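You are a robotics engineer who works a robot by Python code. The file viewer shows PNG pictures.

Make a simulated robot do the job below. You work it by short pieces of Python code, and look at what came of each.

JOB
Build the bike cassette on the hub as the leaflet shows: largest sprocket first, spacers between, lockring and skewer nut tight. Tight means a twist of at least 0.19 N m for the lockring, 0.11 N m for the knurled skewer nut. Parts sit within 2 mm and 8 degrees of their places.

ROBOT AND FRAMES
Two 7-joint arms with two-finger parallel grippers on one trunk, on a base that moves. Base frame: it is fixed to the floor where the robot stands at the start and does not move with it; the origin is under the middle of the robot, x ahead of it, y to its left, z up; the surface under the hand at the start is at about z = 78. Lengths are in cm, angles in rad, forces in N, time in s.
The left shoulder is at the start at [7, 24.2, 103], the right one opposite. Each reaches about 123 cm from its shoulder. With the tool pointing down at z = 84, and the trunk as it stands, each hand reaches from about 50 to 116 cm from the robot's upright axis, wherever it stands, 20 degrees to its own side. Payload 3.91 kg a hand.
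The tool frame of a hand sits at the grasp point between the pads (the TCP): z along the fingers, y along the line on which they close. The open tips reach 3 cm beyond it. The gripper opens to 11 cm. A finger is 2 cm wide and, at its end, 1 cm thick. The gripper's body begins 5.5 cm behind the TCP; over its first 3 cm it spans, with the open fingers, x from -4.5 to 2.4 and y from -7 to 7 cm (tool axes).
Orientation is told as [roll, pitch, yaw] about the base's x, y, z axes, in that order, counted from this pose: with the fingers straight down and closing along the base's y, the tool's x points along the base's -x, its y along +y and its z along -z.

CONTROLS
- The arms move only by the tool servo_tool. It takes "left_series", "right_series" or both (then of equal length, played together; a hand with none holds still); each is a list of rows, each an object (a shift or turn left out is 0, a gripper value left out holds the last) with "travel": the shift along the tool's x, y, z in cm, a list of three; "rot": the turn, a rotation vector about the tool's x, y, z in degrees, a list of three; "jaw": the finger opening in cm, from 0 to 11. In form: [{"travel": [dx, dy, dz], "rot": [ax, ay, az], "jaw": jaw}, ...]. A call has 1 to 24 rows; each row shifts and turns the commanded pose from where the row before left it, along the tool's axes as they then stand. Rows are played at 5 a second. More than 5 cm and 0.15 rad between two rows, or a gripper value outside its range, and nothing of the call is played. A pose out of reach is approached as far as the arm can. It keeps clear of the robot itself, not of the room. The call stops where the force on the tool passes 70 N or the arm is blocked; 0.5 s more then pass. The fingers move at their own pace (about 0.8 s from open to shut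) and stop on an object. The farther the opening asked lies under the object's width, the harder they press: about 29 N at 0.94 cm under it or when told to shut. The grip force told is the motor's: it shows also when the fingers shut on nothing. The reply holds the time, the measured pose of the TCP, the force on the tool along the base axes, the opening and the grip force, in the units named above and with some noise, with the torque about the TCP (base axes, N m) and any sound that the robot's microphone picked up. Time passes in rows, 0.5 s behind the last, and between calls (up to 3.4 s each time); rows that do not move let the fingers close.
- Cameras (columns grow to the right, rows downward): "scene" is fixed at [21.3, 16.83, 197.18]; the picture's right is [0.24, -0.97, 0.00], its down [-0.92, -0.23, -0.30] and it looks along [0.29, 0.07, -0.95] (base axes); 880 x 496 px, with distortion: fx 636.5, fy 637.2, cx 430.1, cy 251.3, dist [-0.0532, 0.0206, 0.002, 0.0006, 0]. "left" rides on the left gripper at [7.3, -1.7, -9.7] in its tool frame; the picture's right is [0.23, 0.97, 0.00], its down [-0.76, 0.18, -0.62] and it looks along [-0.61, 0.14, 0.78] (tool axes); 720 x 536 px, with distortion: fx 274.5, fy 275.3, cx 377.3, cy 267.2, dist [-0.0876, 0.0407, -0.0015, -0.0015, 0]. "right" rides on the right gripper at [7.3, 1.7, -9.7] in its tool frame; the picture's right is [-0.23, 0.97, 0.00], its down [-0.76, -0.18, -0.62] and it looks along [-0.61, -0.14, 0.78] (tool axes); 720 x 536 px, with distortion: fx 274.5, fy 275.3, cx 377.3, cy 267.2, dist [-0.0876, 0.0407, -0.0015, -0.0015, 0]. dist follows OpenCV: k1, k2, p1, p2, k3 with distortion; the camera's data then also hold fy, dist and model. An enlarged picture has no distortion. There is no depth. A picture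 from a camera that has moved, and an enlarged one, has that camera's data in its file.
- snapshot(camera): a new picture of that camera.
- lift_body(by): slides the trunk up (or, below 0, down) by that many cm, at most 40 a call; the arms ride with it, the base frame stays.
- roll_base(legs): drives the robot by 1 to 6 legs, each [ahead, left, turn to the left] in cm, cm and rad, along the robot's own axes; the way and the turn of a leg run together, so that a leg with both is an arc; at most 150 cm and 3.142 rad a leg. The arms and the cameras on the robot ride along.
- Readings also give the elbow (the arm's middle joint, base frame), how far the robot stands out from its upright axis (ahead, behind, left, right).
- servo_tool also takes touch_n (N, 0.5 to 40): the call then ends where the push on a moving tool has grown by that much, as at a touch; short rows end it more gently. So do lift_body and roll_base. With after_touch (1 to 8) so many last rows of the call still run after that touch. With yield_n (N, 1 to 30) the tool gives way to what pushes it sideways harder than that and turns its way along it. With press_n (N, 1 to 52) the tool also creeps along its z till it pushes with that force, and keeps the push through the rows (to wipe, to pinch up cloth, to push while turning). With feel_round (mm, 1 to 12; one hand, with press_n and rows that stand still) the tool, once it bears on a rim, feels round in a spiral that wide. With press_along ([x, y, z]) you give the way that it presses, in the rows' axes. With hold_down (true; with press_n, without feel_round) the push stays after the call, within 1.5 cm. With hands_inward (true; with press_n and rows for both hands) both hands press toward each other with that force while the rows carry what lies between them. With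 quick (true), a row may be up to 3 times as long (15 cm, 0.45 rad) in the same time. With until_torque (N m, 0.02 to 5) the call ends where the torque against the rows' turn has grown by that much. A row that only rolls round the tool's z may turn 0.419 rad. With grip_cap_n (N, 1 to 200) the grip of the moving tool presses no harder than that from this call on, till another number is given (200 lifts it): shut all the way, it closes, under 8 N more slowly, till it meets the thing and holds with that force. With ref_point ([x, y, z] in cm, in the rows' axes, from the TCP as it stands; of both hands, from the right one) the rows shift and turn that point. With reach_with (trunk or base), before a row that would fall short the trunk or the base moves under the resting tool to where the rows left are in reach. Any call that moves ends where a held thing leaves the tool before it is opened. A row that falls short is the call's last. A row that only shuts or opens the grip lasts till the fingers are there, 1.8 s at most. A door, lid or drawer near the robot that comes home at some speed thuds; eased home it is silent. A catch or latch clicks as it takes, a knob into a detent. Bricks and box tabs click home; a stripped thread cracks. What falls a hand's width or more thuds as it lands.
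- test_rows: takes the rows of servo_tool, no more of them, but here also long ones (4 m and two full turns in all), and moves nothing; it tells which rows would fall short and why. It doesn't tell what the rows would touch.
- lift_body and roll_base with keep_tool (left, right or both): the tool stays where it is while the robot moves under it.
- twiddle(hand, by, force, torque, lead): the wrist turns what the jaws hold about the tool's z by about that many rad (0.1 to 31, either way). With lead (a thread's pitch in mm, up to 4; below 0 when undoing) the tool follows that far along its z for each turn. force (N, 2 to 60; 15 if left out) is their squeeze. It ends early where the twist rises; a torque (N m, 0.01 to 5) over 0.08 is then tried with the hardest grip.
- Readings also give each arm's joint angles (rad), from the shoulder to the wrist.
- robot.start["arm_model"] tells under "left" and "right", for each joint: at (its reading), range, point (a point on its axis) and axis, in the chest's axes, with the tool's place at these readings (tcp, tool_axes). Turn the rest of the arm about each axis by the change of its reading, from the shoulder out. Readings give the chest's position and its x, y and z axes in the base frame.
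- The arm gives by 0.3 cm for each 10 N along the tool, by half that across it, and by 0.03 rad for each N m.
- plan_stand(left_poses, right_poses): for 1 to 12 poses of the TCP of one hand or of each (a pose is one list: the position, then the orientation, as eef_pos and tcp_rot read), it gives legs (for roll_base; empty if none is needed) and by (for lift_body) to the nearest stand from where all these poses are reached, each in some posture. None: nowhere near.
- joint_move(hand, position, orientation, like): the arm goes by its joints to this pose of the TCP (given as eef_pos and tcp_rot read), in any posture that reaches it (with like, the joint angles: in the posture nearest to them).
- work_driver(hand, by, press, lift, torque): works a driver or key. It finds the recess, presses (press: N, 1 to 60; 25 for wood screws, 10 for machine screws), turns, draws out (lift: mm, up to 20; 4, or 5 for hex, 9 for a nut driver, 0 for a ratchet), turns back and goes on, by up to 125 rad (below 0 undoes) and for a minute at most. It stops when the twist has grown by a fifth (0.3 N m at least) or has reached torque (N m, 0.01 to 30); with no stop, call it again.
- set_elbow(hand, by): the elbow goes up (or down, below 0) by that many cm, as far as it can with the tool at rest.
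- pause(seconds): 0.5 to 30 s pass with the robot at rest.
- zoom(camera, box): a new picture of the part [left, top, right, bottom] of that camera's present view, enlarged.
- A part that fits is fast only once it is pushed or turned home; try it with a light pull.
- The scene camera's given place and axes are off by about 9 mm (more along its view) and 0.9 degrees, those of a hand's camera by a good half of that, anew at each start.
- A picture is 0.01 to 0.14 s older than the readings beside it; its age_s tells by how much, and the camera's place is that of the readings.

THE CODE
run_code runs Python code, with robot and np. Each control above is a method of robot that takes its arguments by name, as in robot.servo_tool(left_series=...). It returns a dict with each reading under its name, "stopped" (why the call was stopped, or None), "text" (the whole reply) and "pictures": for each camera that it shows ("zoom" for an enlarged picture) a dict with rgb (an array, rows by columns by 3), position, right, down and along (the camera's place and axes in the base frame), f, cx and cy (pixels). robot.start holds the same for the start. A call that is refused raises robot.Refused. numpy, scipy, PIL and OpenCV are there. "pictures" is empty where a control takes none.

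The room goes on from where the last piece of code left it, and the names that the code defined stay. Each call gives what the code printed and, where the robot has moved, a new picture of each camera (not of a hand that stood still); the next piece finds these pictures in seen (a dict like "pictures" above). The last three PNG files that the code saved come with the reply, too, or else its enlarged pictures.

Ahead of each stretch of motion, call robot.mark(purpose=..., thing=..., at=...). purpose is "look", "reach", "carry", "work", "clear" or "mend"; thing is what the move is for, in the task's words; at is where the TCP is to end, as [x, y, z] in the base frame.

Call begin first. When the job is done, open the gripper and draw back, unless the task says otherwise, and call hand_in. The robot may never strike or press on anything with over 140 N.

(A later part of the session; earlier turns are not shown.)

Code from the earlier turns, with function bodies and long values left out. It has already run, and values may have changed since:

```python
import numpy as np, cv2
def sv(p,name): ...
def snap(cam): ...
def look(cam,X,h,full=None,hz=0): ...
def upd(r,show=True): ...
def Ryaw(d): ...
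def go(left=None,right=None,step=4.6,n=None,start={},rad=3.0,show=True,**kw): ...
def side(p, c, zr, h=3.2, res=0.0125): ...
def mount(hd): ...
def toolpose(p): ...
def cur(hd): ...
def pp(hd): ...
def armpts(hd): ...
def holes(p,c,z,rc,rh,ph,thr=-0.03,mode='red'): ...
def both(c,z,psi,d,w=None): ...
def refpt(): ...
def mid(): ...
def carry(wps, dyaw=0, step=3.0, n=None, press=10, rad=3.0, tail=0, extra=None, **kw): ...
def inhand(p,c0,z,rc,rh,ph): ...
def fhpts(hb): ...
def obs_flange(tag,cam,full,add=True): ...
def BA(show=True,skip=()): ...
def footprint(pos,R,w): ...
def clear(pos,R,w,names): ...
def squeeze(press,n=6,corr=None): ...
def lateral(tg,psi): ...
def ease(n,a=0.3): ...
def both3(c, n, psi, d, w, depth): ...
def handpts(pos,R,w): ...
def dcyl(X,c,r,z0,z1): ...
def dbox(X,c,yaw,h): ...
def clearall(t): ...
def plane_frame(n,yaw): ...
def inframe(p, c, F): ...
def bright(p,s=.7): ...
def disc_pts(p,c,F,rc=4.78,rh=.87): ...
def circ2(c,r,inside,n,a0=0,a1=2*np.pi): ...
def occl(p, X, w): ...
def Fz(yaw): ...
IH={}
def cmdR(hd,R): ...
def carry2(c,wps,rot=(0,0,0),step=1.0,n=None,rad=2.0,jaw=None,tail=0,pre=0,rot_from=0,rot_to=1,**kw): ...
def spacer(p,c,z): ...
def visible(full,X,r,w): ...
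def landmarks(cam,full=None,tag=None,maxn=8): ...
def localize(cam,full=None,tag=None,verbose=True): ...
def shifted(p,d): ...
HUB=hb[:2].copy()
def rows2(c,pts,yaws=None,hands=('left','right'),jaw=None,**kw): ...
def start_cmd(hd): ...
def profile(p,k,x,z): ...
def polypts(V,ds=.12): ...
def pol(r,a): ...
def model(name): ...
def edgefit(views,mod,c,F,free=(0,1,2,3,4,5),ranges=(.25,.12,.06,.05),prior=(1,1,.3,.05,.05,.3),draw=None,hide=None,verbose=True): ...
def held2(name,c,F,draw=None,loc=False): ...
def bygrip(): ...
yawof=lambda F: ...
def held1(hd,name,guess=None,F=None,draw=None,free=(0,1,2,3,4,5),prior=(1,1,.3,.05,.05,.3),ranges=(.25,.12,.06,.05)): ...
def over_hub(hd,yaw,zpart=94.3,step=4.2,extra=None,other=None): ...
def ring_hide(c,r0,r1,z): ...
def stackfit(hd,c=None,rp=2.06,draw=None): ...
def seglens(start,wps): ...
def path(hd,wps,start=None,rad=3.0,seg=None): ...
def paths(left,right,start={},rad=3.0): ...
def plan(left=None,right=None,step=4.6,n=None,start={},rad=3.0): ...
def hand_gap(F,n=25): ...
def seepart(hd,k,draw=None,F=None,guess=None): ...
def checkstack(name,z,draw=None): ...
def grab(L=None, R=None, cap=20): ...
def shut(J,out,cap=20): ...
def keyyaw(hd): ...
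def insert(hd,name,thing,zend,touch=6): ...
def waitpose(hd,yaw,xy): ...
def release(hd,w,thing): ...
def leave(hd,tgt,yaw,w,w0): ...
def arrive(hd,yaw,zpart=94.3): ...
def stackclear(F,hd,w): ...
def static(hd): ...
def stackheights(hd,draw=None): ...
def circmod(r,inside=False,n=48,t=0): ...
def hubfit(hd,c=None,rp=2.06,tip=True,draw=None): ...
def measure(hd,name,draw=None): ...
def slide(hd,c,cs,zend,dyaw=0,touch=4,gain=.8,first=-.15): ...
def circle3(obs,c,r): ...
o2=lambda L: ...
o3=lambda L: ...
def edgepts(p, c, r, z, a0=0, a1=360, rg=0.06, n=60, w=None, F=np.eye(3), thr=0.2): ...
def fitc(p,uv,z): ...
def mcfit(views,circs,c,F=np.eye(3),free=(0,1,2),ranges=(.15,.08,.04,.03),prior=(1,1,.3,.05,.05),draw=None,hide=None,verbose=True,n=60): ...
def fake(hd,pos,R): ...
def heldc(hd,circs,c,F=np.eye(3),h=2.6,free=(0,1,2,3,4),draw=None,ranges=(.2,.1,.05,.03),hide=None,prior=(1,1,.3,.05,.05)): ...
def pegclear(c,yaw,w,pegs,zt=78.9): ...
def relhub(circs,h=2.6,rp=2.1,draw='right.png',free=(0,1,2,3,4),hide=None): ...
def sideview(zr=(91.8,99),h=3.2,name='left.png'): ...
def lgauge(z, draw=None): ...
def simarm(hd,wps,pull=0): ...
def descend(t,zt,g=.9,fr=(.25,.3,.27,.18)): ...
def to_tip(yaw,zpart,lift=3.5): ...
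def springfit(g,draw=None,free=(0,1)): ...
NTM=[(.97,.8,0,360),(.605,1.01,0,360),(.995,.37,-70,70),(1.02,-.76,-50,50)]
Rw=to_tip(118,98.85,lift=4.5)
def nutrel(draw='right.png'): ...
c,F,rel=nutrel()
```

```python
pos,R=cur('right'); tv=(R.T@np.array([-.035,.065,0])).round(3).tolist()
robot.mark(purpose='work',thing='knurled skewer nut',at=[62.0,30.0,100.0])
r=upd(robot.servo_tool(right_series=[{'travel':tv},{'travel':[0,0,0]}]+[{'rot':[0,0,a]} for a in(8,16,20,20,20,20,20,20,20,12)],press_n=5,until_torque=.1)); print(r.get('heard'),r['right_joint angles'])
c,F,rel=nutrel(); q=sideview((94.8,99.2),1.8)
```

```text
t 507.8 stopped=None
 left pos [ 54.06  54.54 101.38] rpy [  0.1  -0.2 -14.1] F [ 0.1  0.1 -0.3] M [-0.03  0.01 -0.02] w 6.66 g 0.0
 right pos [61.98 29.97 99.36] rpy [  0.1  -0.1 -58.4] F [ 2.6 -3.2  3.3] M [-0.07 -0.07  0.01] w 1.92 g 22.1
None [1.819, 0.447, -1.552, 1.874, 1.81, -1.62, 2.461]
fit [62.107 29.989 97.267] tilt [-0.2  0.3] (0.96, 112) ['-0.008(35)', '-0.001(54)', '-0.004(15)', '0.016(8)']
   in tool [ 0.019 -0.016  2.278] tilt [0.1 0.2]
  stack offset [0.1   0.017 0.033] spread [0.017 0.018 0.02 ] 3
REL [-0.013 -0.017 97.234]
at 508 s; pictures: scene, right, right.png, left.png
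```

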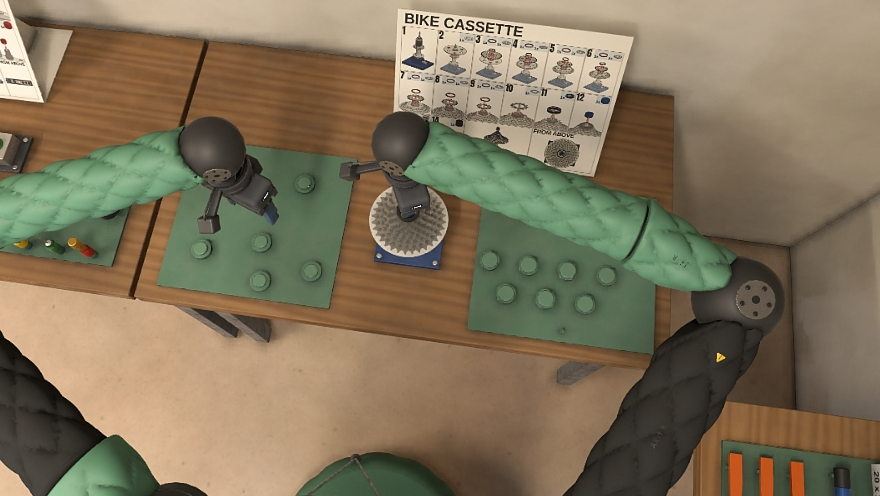

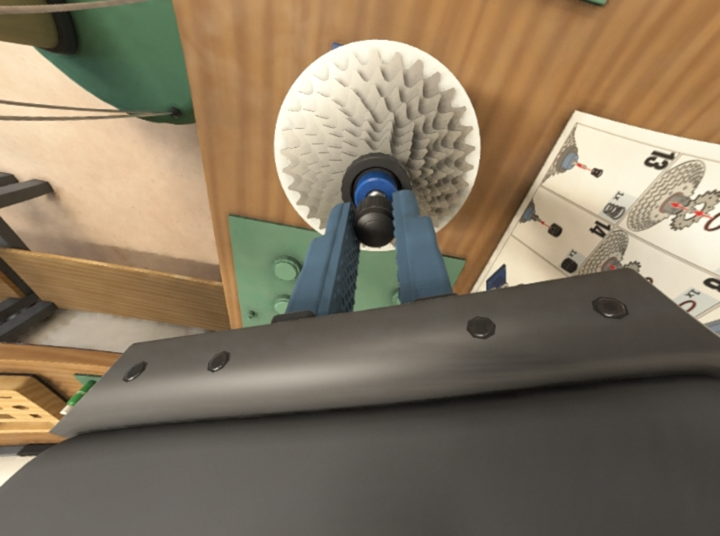

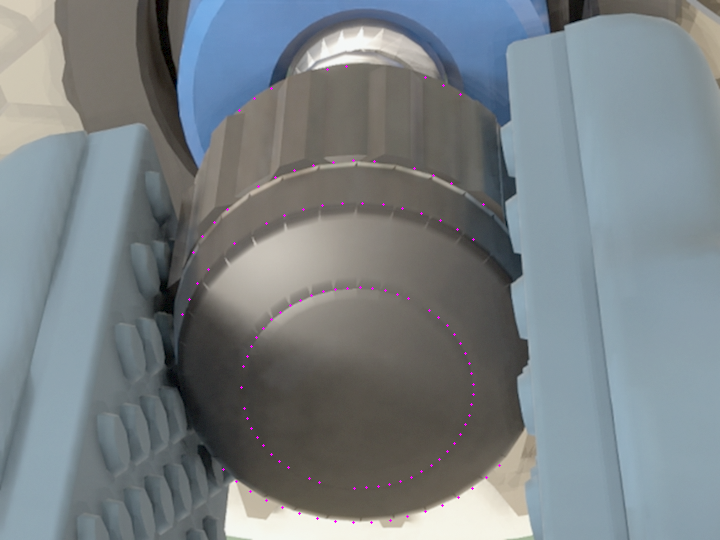

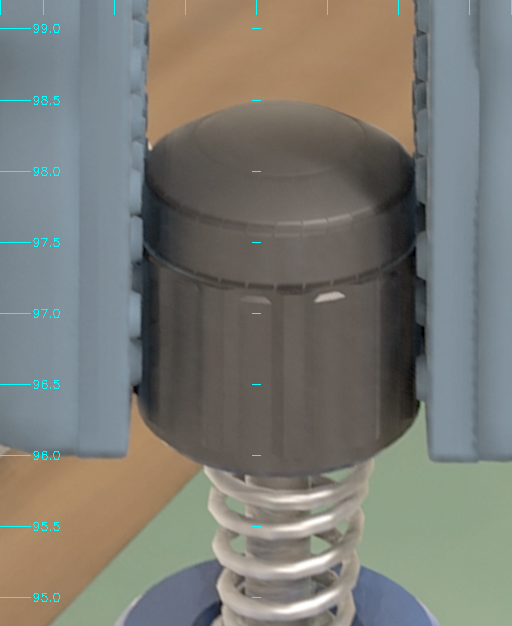

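```python
def ngauge(z,draw=None):
    full=snap('left'); q=look('left',[HUB[0],HUB[1],96.3],1.6,full,hz=1.7)
    cc,_=mcfit([(q,None)],[(1.1,.6,-60,60),(1.2,.5,-60,60),(.62,.6,-60,60)],np.r_[HUB,94.28]+ngauge.d,free=(0,1,2),ranges=(.2,.1,.05,.03),verbose=False,n=120,prior=(.05,.05,.3,1,1)); d=cc-np.r_[HUB,94.28]; ngauge.d=d; q1=mcfit.q
    c,F=mcfit([(q,None)],[(.97,.8,-60,60),(.995,.37,-60,60)],np.r_[HUB,z]+d,free=(2,),ranges=(.15,.07,.03),draw=draw,n=120,verbose=False)
    print('nut z %.3f'%(c[2]-d[2]),d.round(2),q1,mcfit.q); return c[2]-d[2]
ngauge.d=np.array([-.14,-.08,-.08]); z0=ngauge(97.2,'a.png')
r=upd(robot.servo_tool(right_series=[{'travel':(cur('right')[1].T@np.array([.03,-.035,0])).round(3).tolist()}],grip_cap_n=200))
r=upd(robot.twiddle(hand='right',by=12.6,force=15,torque=.17,lead=.8)); print(r['text'][r['text'].find('right_eef'):])
z1=ngauge(z0-.16,'b.png'); q=sideview((94.4,98.8),1.8)
```

```text
nut z 97.160 [-0.13 -0.07 -0.15] (0.99, 119) (0.83, 35)
t 508.1 stopped=None
 left pos [ 54.05  54.53 101.38] rpy [  0.1  -0.2 -14.1] F [-0.8 -0.1  0.1] M [0.02 0.   0.  ] w 6.66 g 0.1
 right pos [61.98 29.97 99.36] rpy [  0.1  -0.2 -58.4] F [ 3.4 -1.1  3.6] M [-0.07  0.   -0.03] w 1.92 g 22.5
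t 551.2 stopped=None
 left pos [ 54.06  54.54 101.37] rpy [  0.1  -0.2 -14.1] F [-0.3  1.2  0.3] M [ 0.03 -0.01 -0.02] w 6.66 g 0.1
 right pos [61.94 30.03 99.23] rpy [ -0.3  -0.6 -60.3] F [-0.4 -0.3 -0.6] M [ 0.01 -0.03  0.02] w 3.12 g 0.1
right_eef_pos: [61.94, 30.03, 99.23]
right_tcp_rot: [-0.005, -0.011, -1.053]
right_wrist_force: [-0.4, -0.3, -0.6]
right_mean force: [0.07, -0.71, -0.13]
right_moment: [0.01, -0.03, 0.02]
right_width: 3.12
right_grip_force: 0.1
right_joint angles: [1.436, 0.354, -1.105, 1.871, 1.557, -2.018, 2.538]
right_elbow: [53.61, -14.94, 97.68]
trunk travel left (down, up): [-47.6, 46.4]
robot x, y, heading: [-5.15, 25.3, 0.008]
stands out: [73.3, 27.0, 79.8, 48.3]
chest position: [-4.11, 25.22, 103.02]
chest axes: [[1.0, 0.0035, -0.0092], [-0.0036, 1.0, -0.0028], [0.0092, 0.0028, 1.0]]
fingers rolled: 12.601
strokes: 5
nut z 96.983 [-0.14 -0.07 -0.15] (1.0, 120) (0.83, 30)
at 551 s; pictures: scene, right, a.png, b.png, left.png
```

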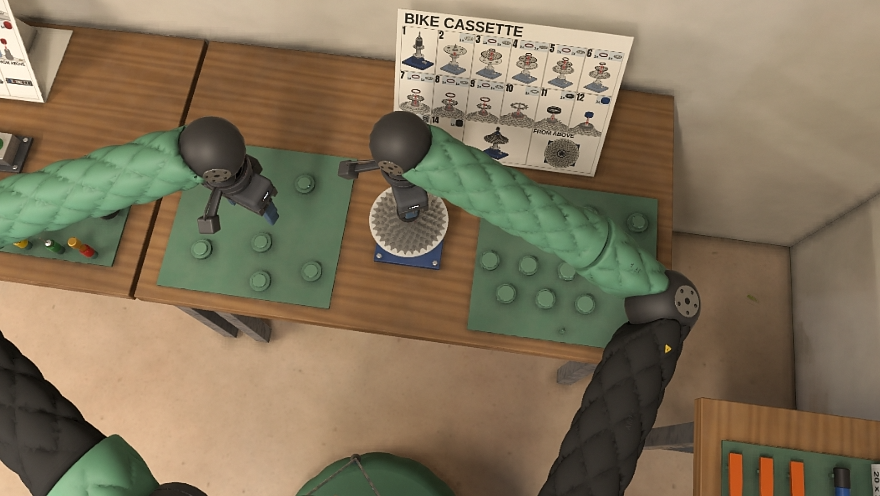

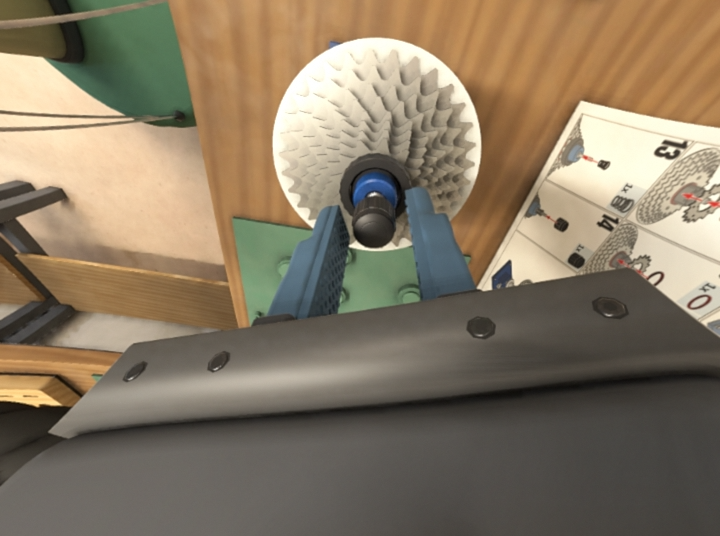

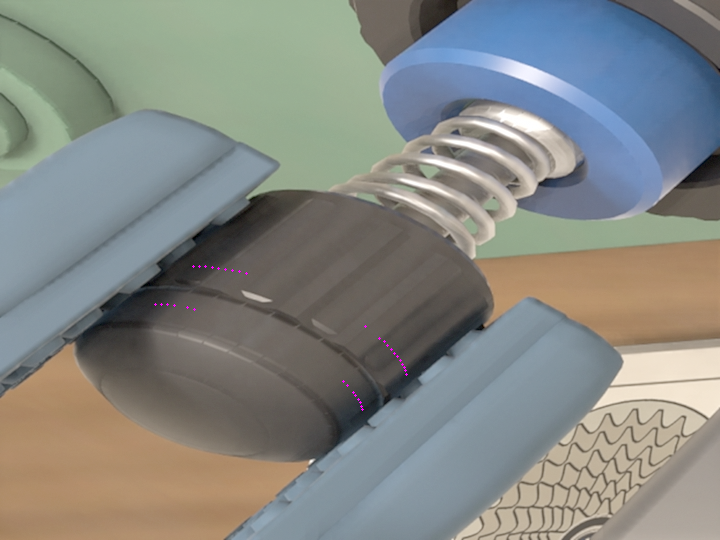

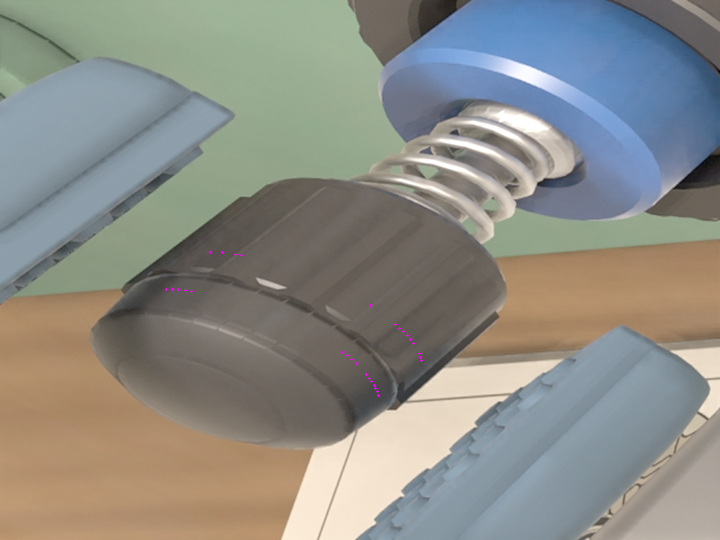

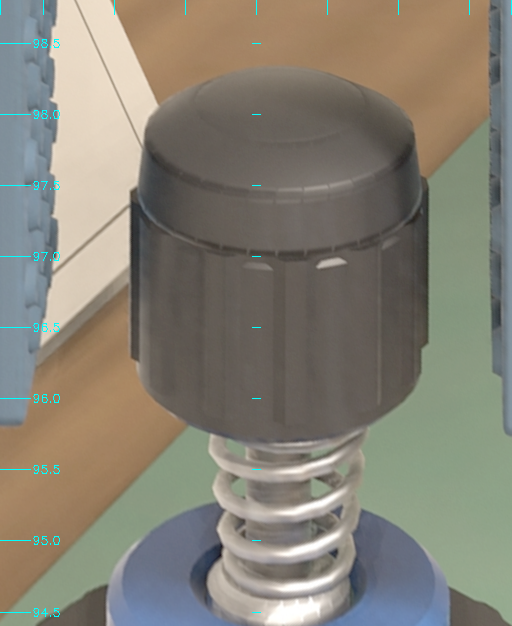

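```python
r=upd(robot.twiddle(hand='right',by=22,force=15,torque=.17,lead=.8)); print(r['text'][r['text'].find('right_eef'):])
q=sideview((94.4,98.8),1.8)
```

```text
t 607.0 stopped=the twist at the wrist rose to the torque asked for
 left pos [ 54.05  54.54 101.38] rpy [  0.1  -0.2 -14.1] F [ 0.1 -0.3  0.8] M [-0.01  0.01  0.01] w 6.66 g 0.2
 right pos [62.11 29.91 99.13] rpy [  0.3   1.2 142. ] F [0.2 0.3 0.1] M [-0.03 -0.02  0.01] w 3.08 g 0.1
right_eef_pos: [62.11, 29.91, 99.13]
right_tcp_rot: [0.006, 0.021, 2.479]
right_wrist_force: [0.2, 0.3, 0.1]
right_mean force: [-0.47, 0.14, 0.13]
right_moment: [-0.03, -0.02, 0.01]
right_width: 3.08
right_grip_force: 0.1
right_joint angles: [1.431, 0.354, -1.101, 1.878, 1.541, -2.021, -0.997]
right_elbow: [53.74, -15.02, 97.51]
trunk travel left (down, up): [-47.6, 46.4]
robot x, y, heading: [-5.15, 25.3, 0.008]
stands out: [74.1, 27.0, 79.7, 48.3]
chest position: [-4.11, 25.22, 103.02]
chest axes: [[1.0, 0.0035, -0.0092], [-0.0035, 1.0, -0.0027], [0.0091, 0.0028, 1.0]]
fingers rolled: 9.896
strokes: 7
stopped: the twist at the wrist rose to the torque asked for
at 607 s; pictures: scene, right, left.png
```

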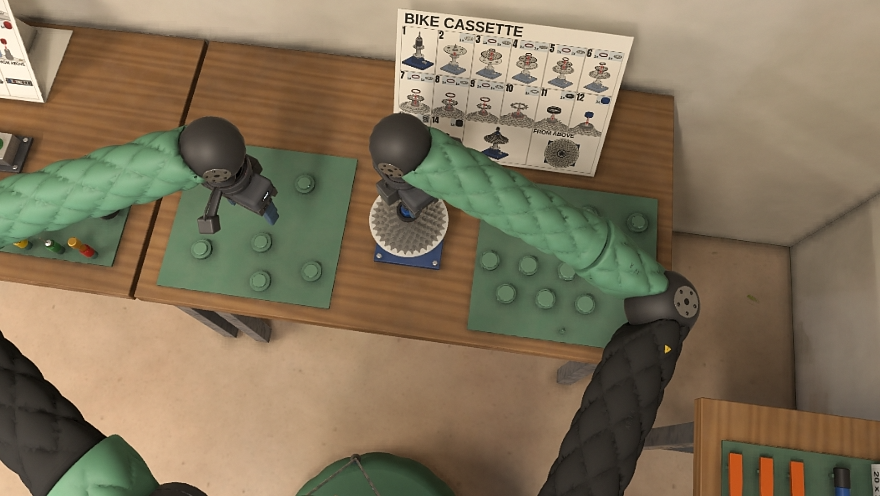

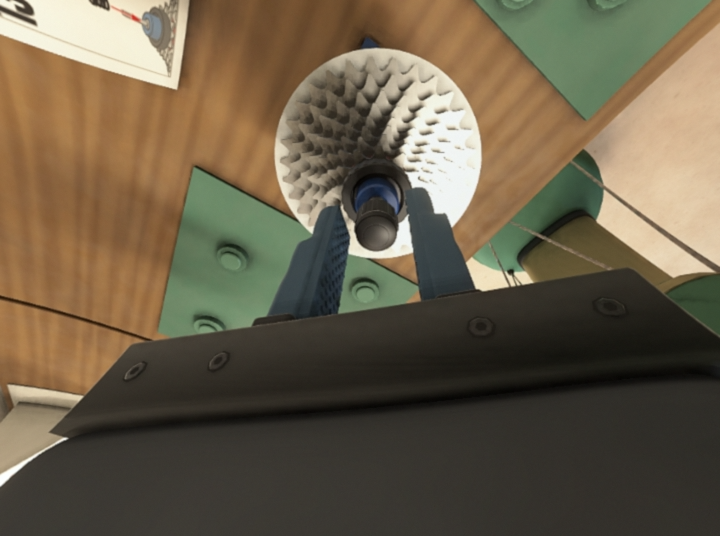

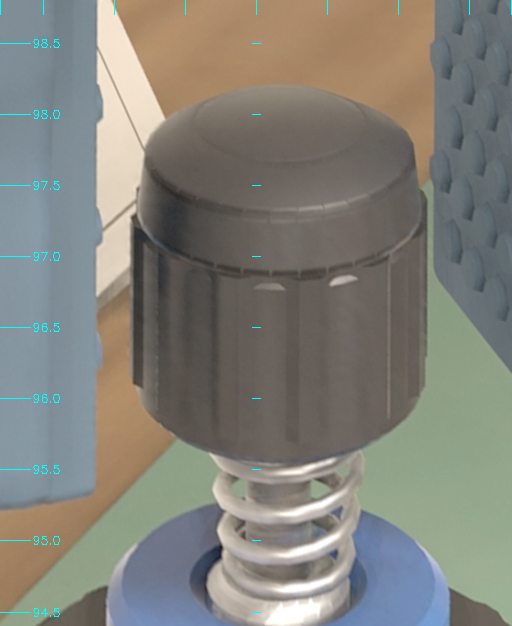

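```python
pos,R=cur('right')
Rw=[([pos[0],pos[1],104.5],R,3.08),([57,7,104.0],Ryaw(110),6.0)]
print(simarm('right',Rw)[-1].round(2))
robot.mark(purpose='clear',thing='knurled skewer nut',at=[57,7,104])
r=go(right=Rw,rad=2.0)
q=look('left',[HUB[0],HUB[1],93],7.5,hz=4); im,u,z=side(q,HUB,(84.5,99.5),8.2,res=.02); sv((255*(im/255.)**.75).astype(np.uint8),'a.png')
a=look('scene',[HUB[0],HUB[1],91],9,hz=6); sv(a['rgb'],'b.png')
q=sideview((91.3,98.8),3.0,'c.png')
```

```text
[ 42.19 -35.68 101.43   1.48   0.8   -1.04   2.09   1.76  -2.    -0.6 ]
rows 9
t 610.0 stopped=None
 left pos [ 54.05  54.5  101.39] rpy [  0.1  -0.2 -14.1] F [-1.4  0.9  1. ] M [ 0.02 -0.01  0.03] w 6.66 g 0.1
 right pos [ 56.85   6.93 103.94] rpy [ -0.2   0.  110. ] F [0.7 0.7 0.8] M [-0.06  0.01  0.03] w 5.96 g 0.1
at 610 s; pictures: scene, right, a.png, b.png, c.png
```

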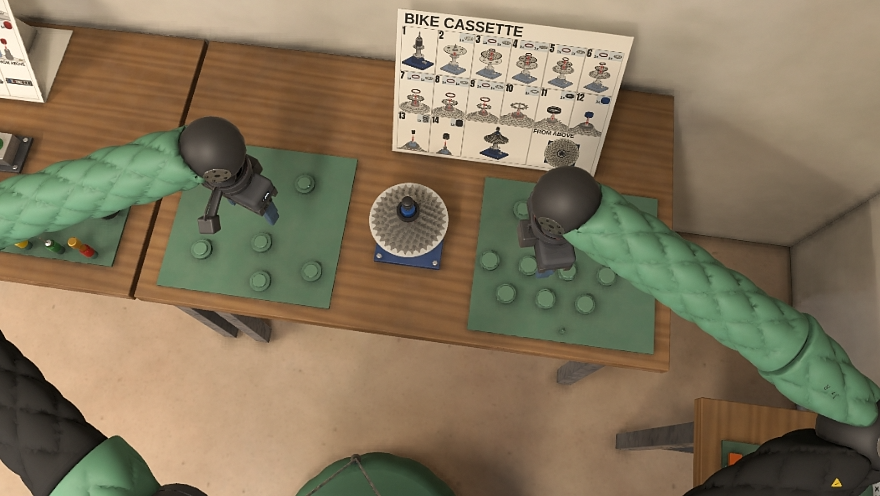

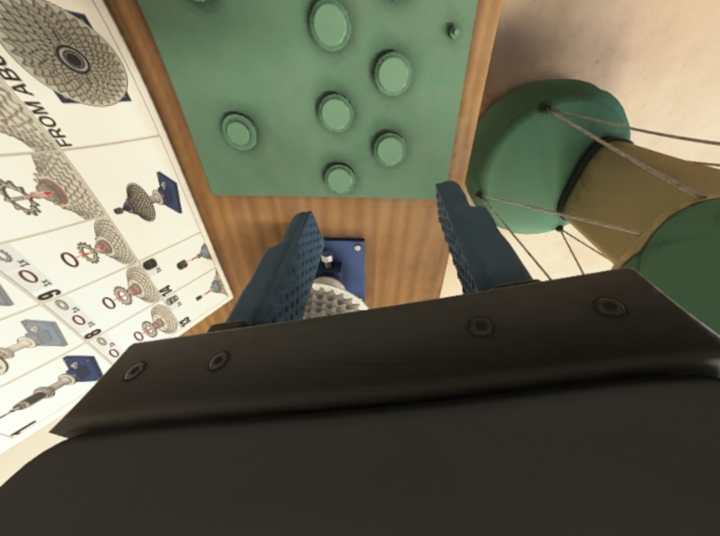

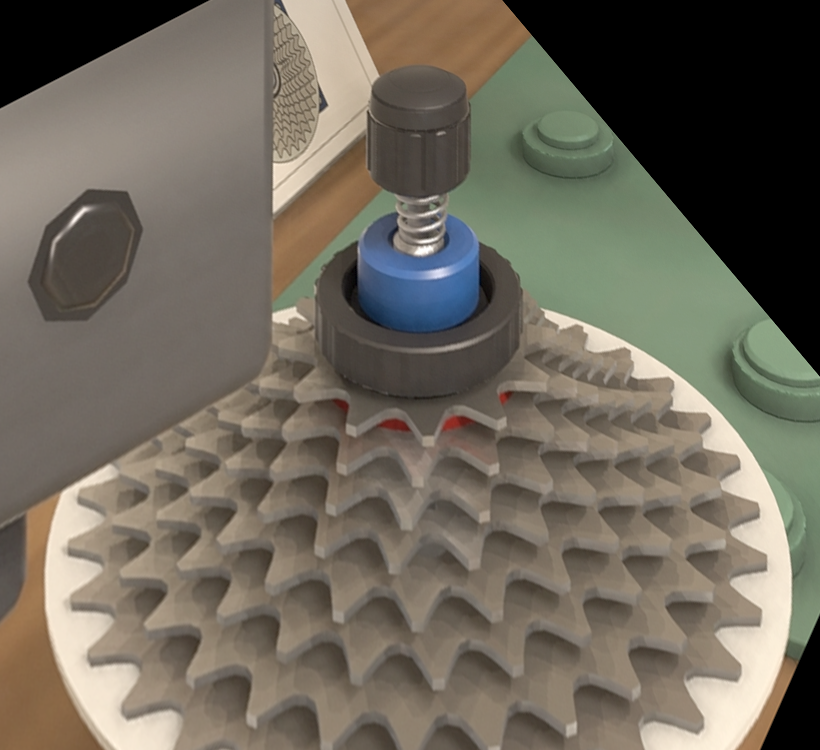

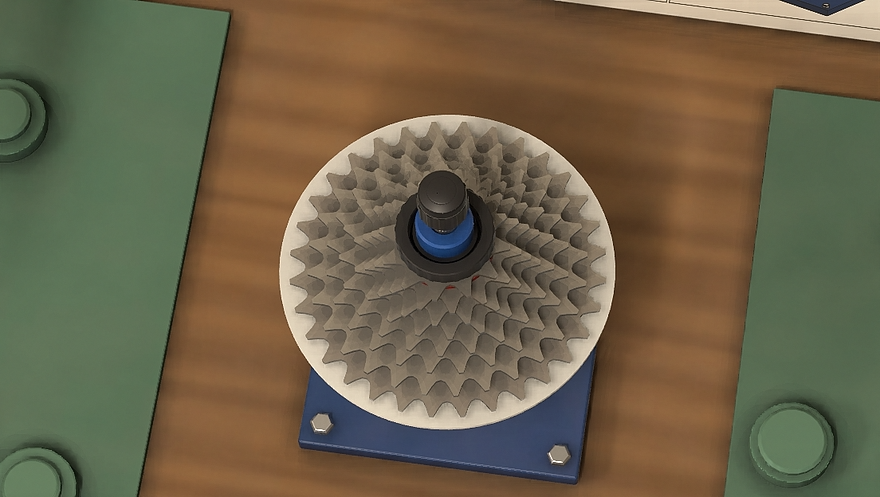

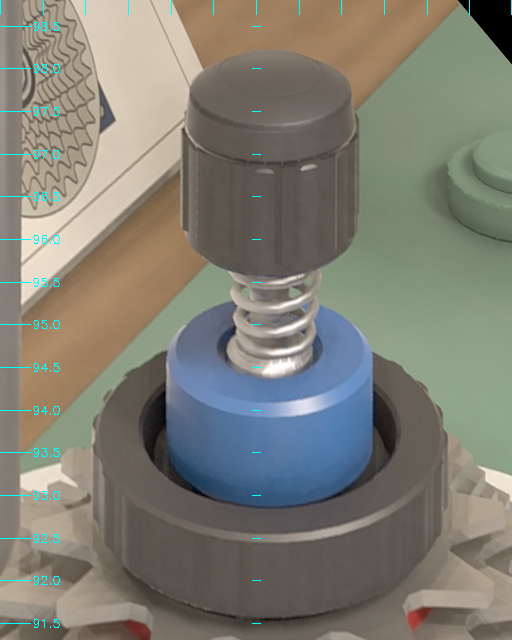

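```python
s0=robot.start['pictures']['scene']['rgb']; s1=snap('scene')['rgb']; sv(np.vstack([s0,s1]),'a.png')
stackheights('left')
```

```text
disc [61.847 29.976 89.276] yaw -0.0 (1.0, 104)
L32 [61.934 29.895 89.414] yaw 2.4 (0.9586206896551724, 145)
R28 [61.876 29.92  89.9  ] yaw -1.0 (0.9850746268656716, 134)
L24 [61.931 29.889 90.337] yaw -0.0 (0.9811320754716981, 106)
R21 [61.909 29.962 90.847] yaw 0.8 (0.9888888888888889, 90)
L18 [61.921 29.892 91.27 ] yaw 0.4 (0.9852941176470589, 68)
R16 [61.884 29.95  91.78 ] yaw 0.4 (0.9655172413793104, 58)
L14 [61.903 29.932 92.22 ] yaw 0.5 (0.9787234042553191, 47)
L12 [61.869 29.947 92.694] yaw -0.4 (0.9215686274509803, 51)
steps [0.14 0.49 0.44 0.51 0.42 0.51 0.44 0.47]
at 610 s; pictures: a.png
```

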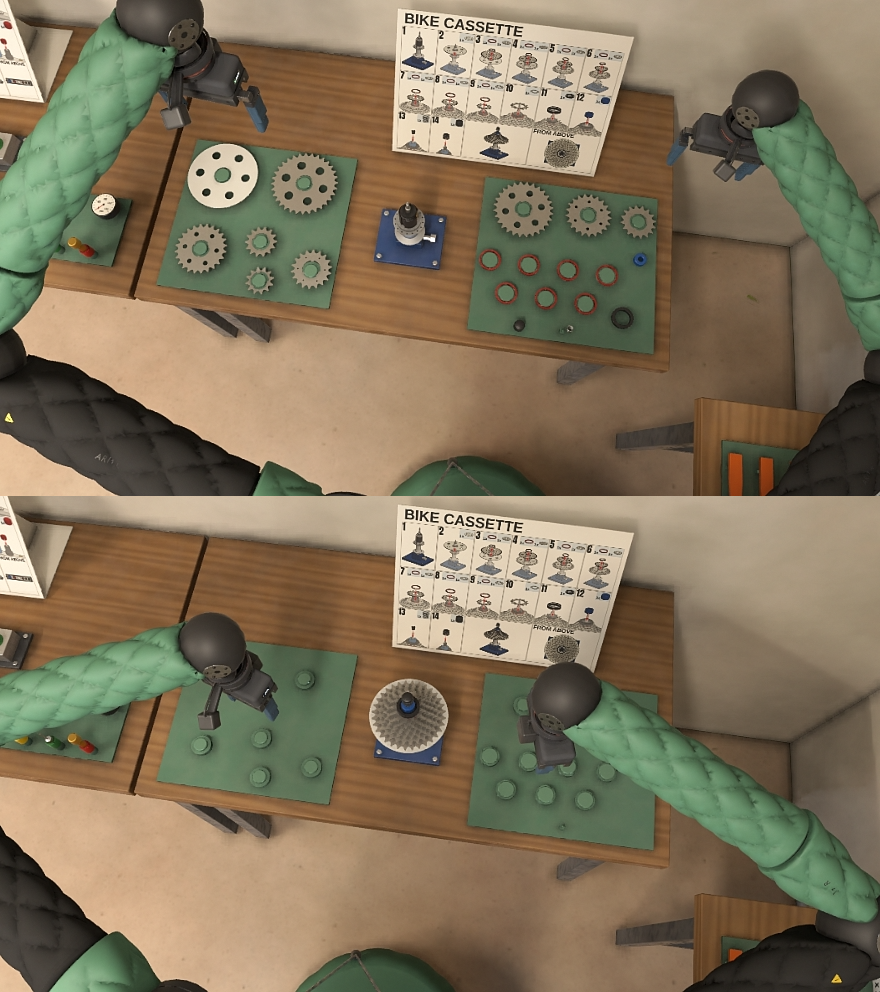

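Request:
hand_in()

```text
Handed in.
```

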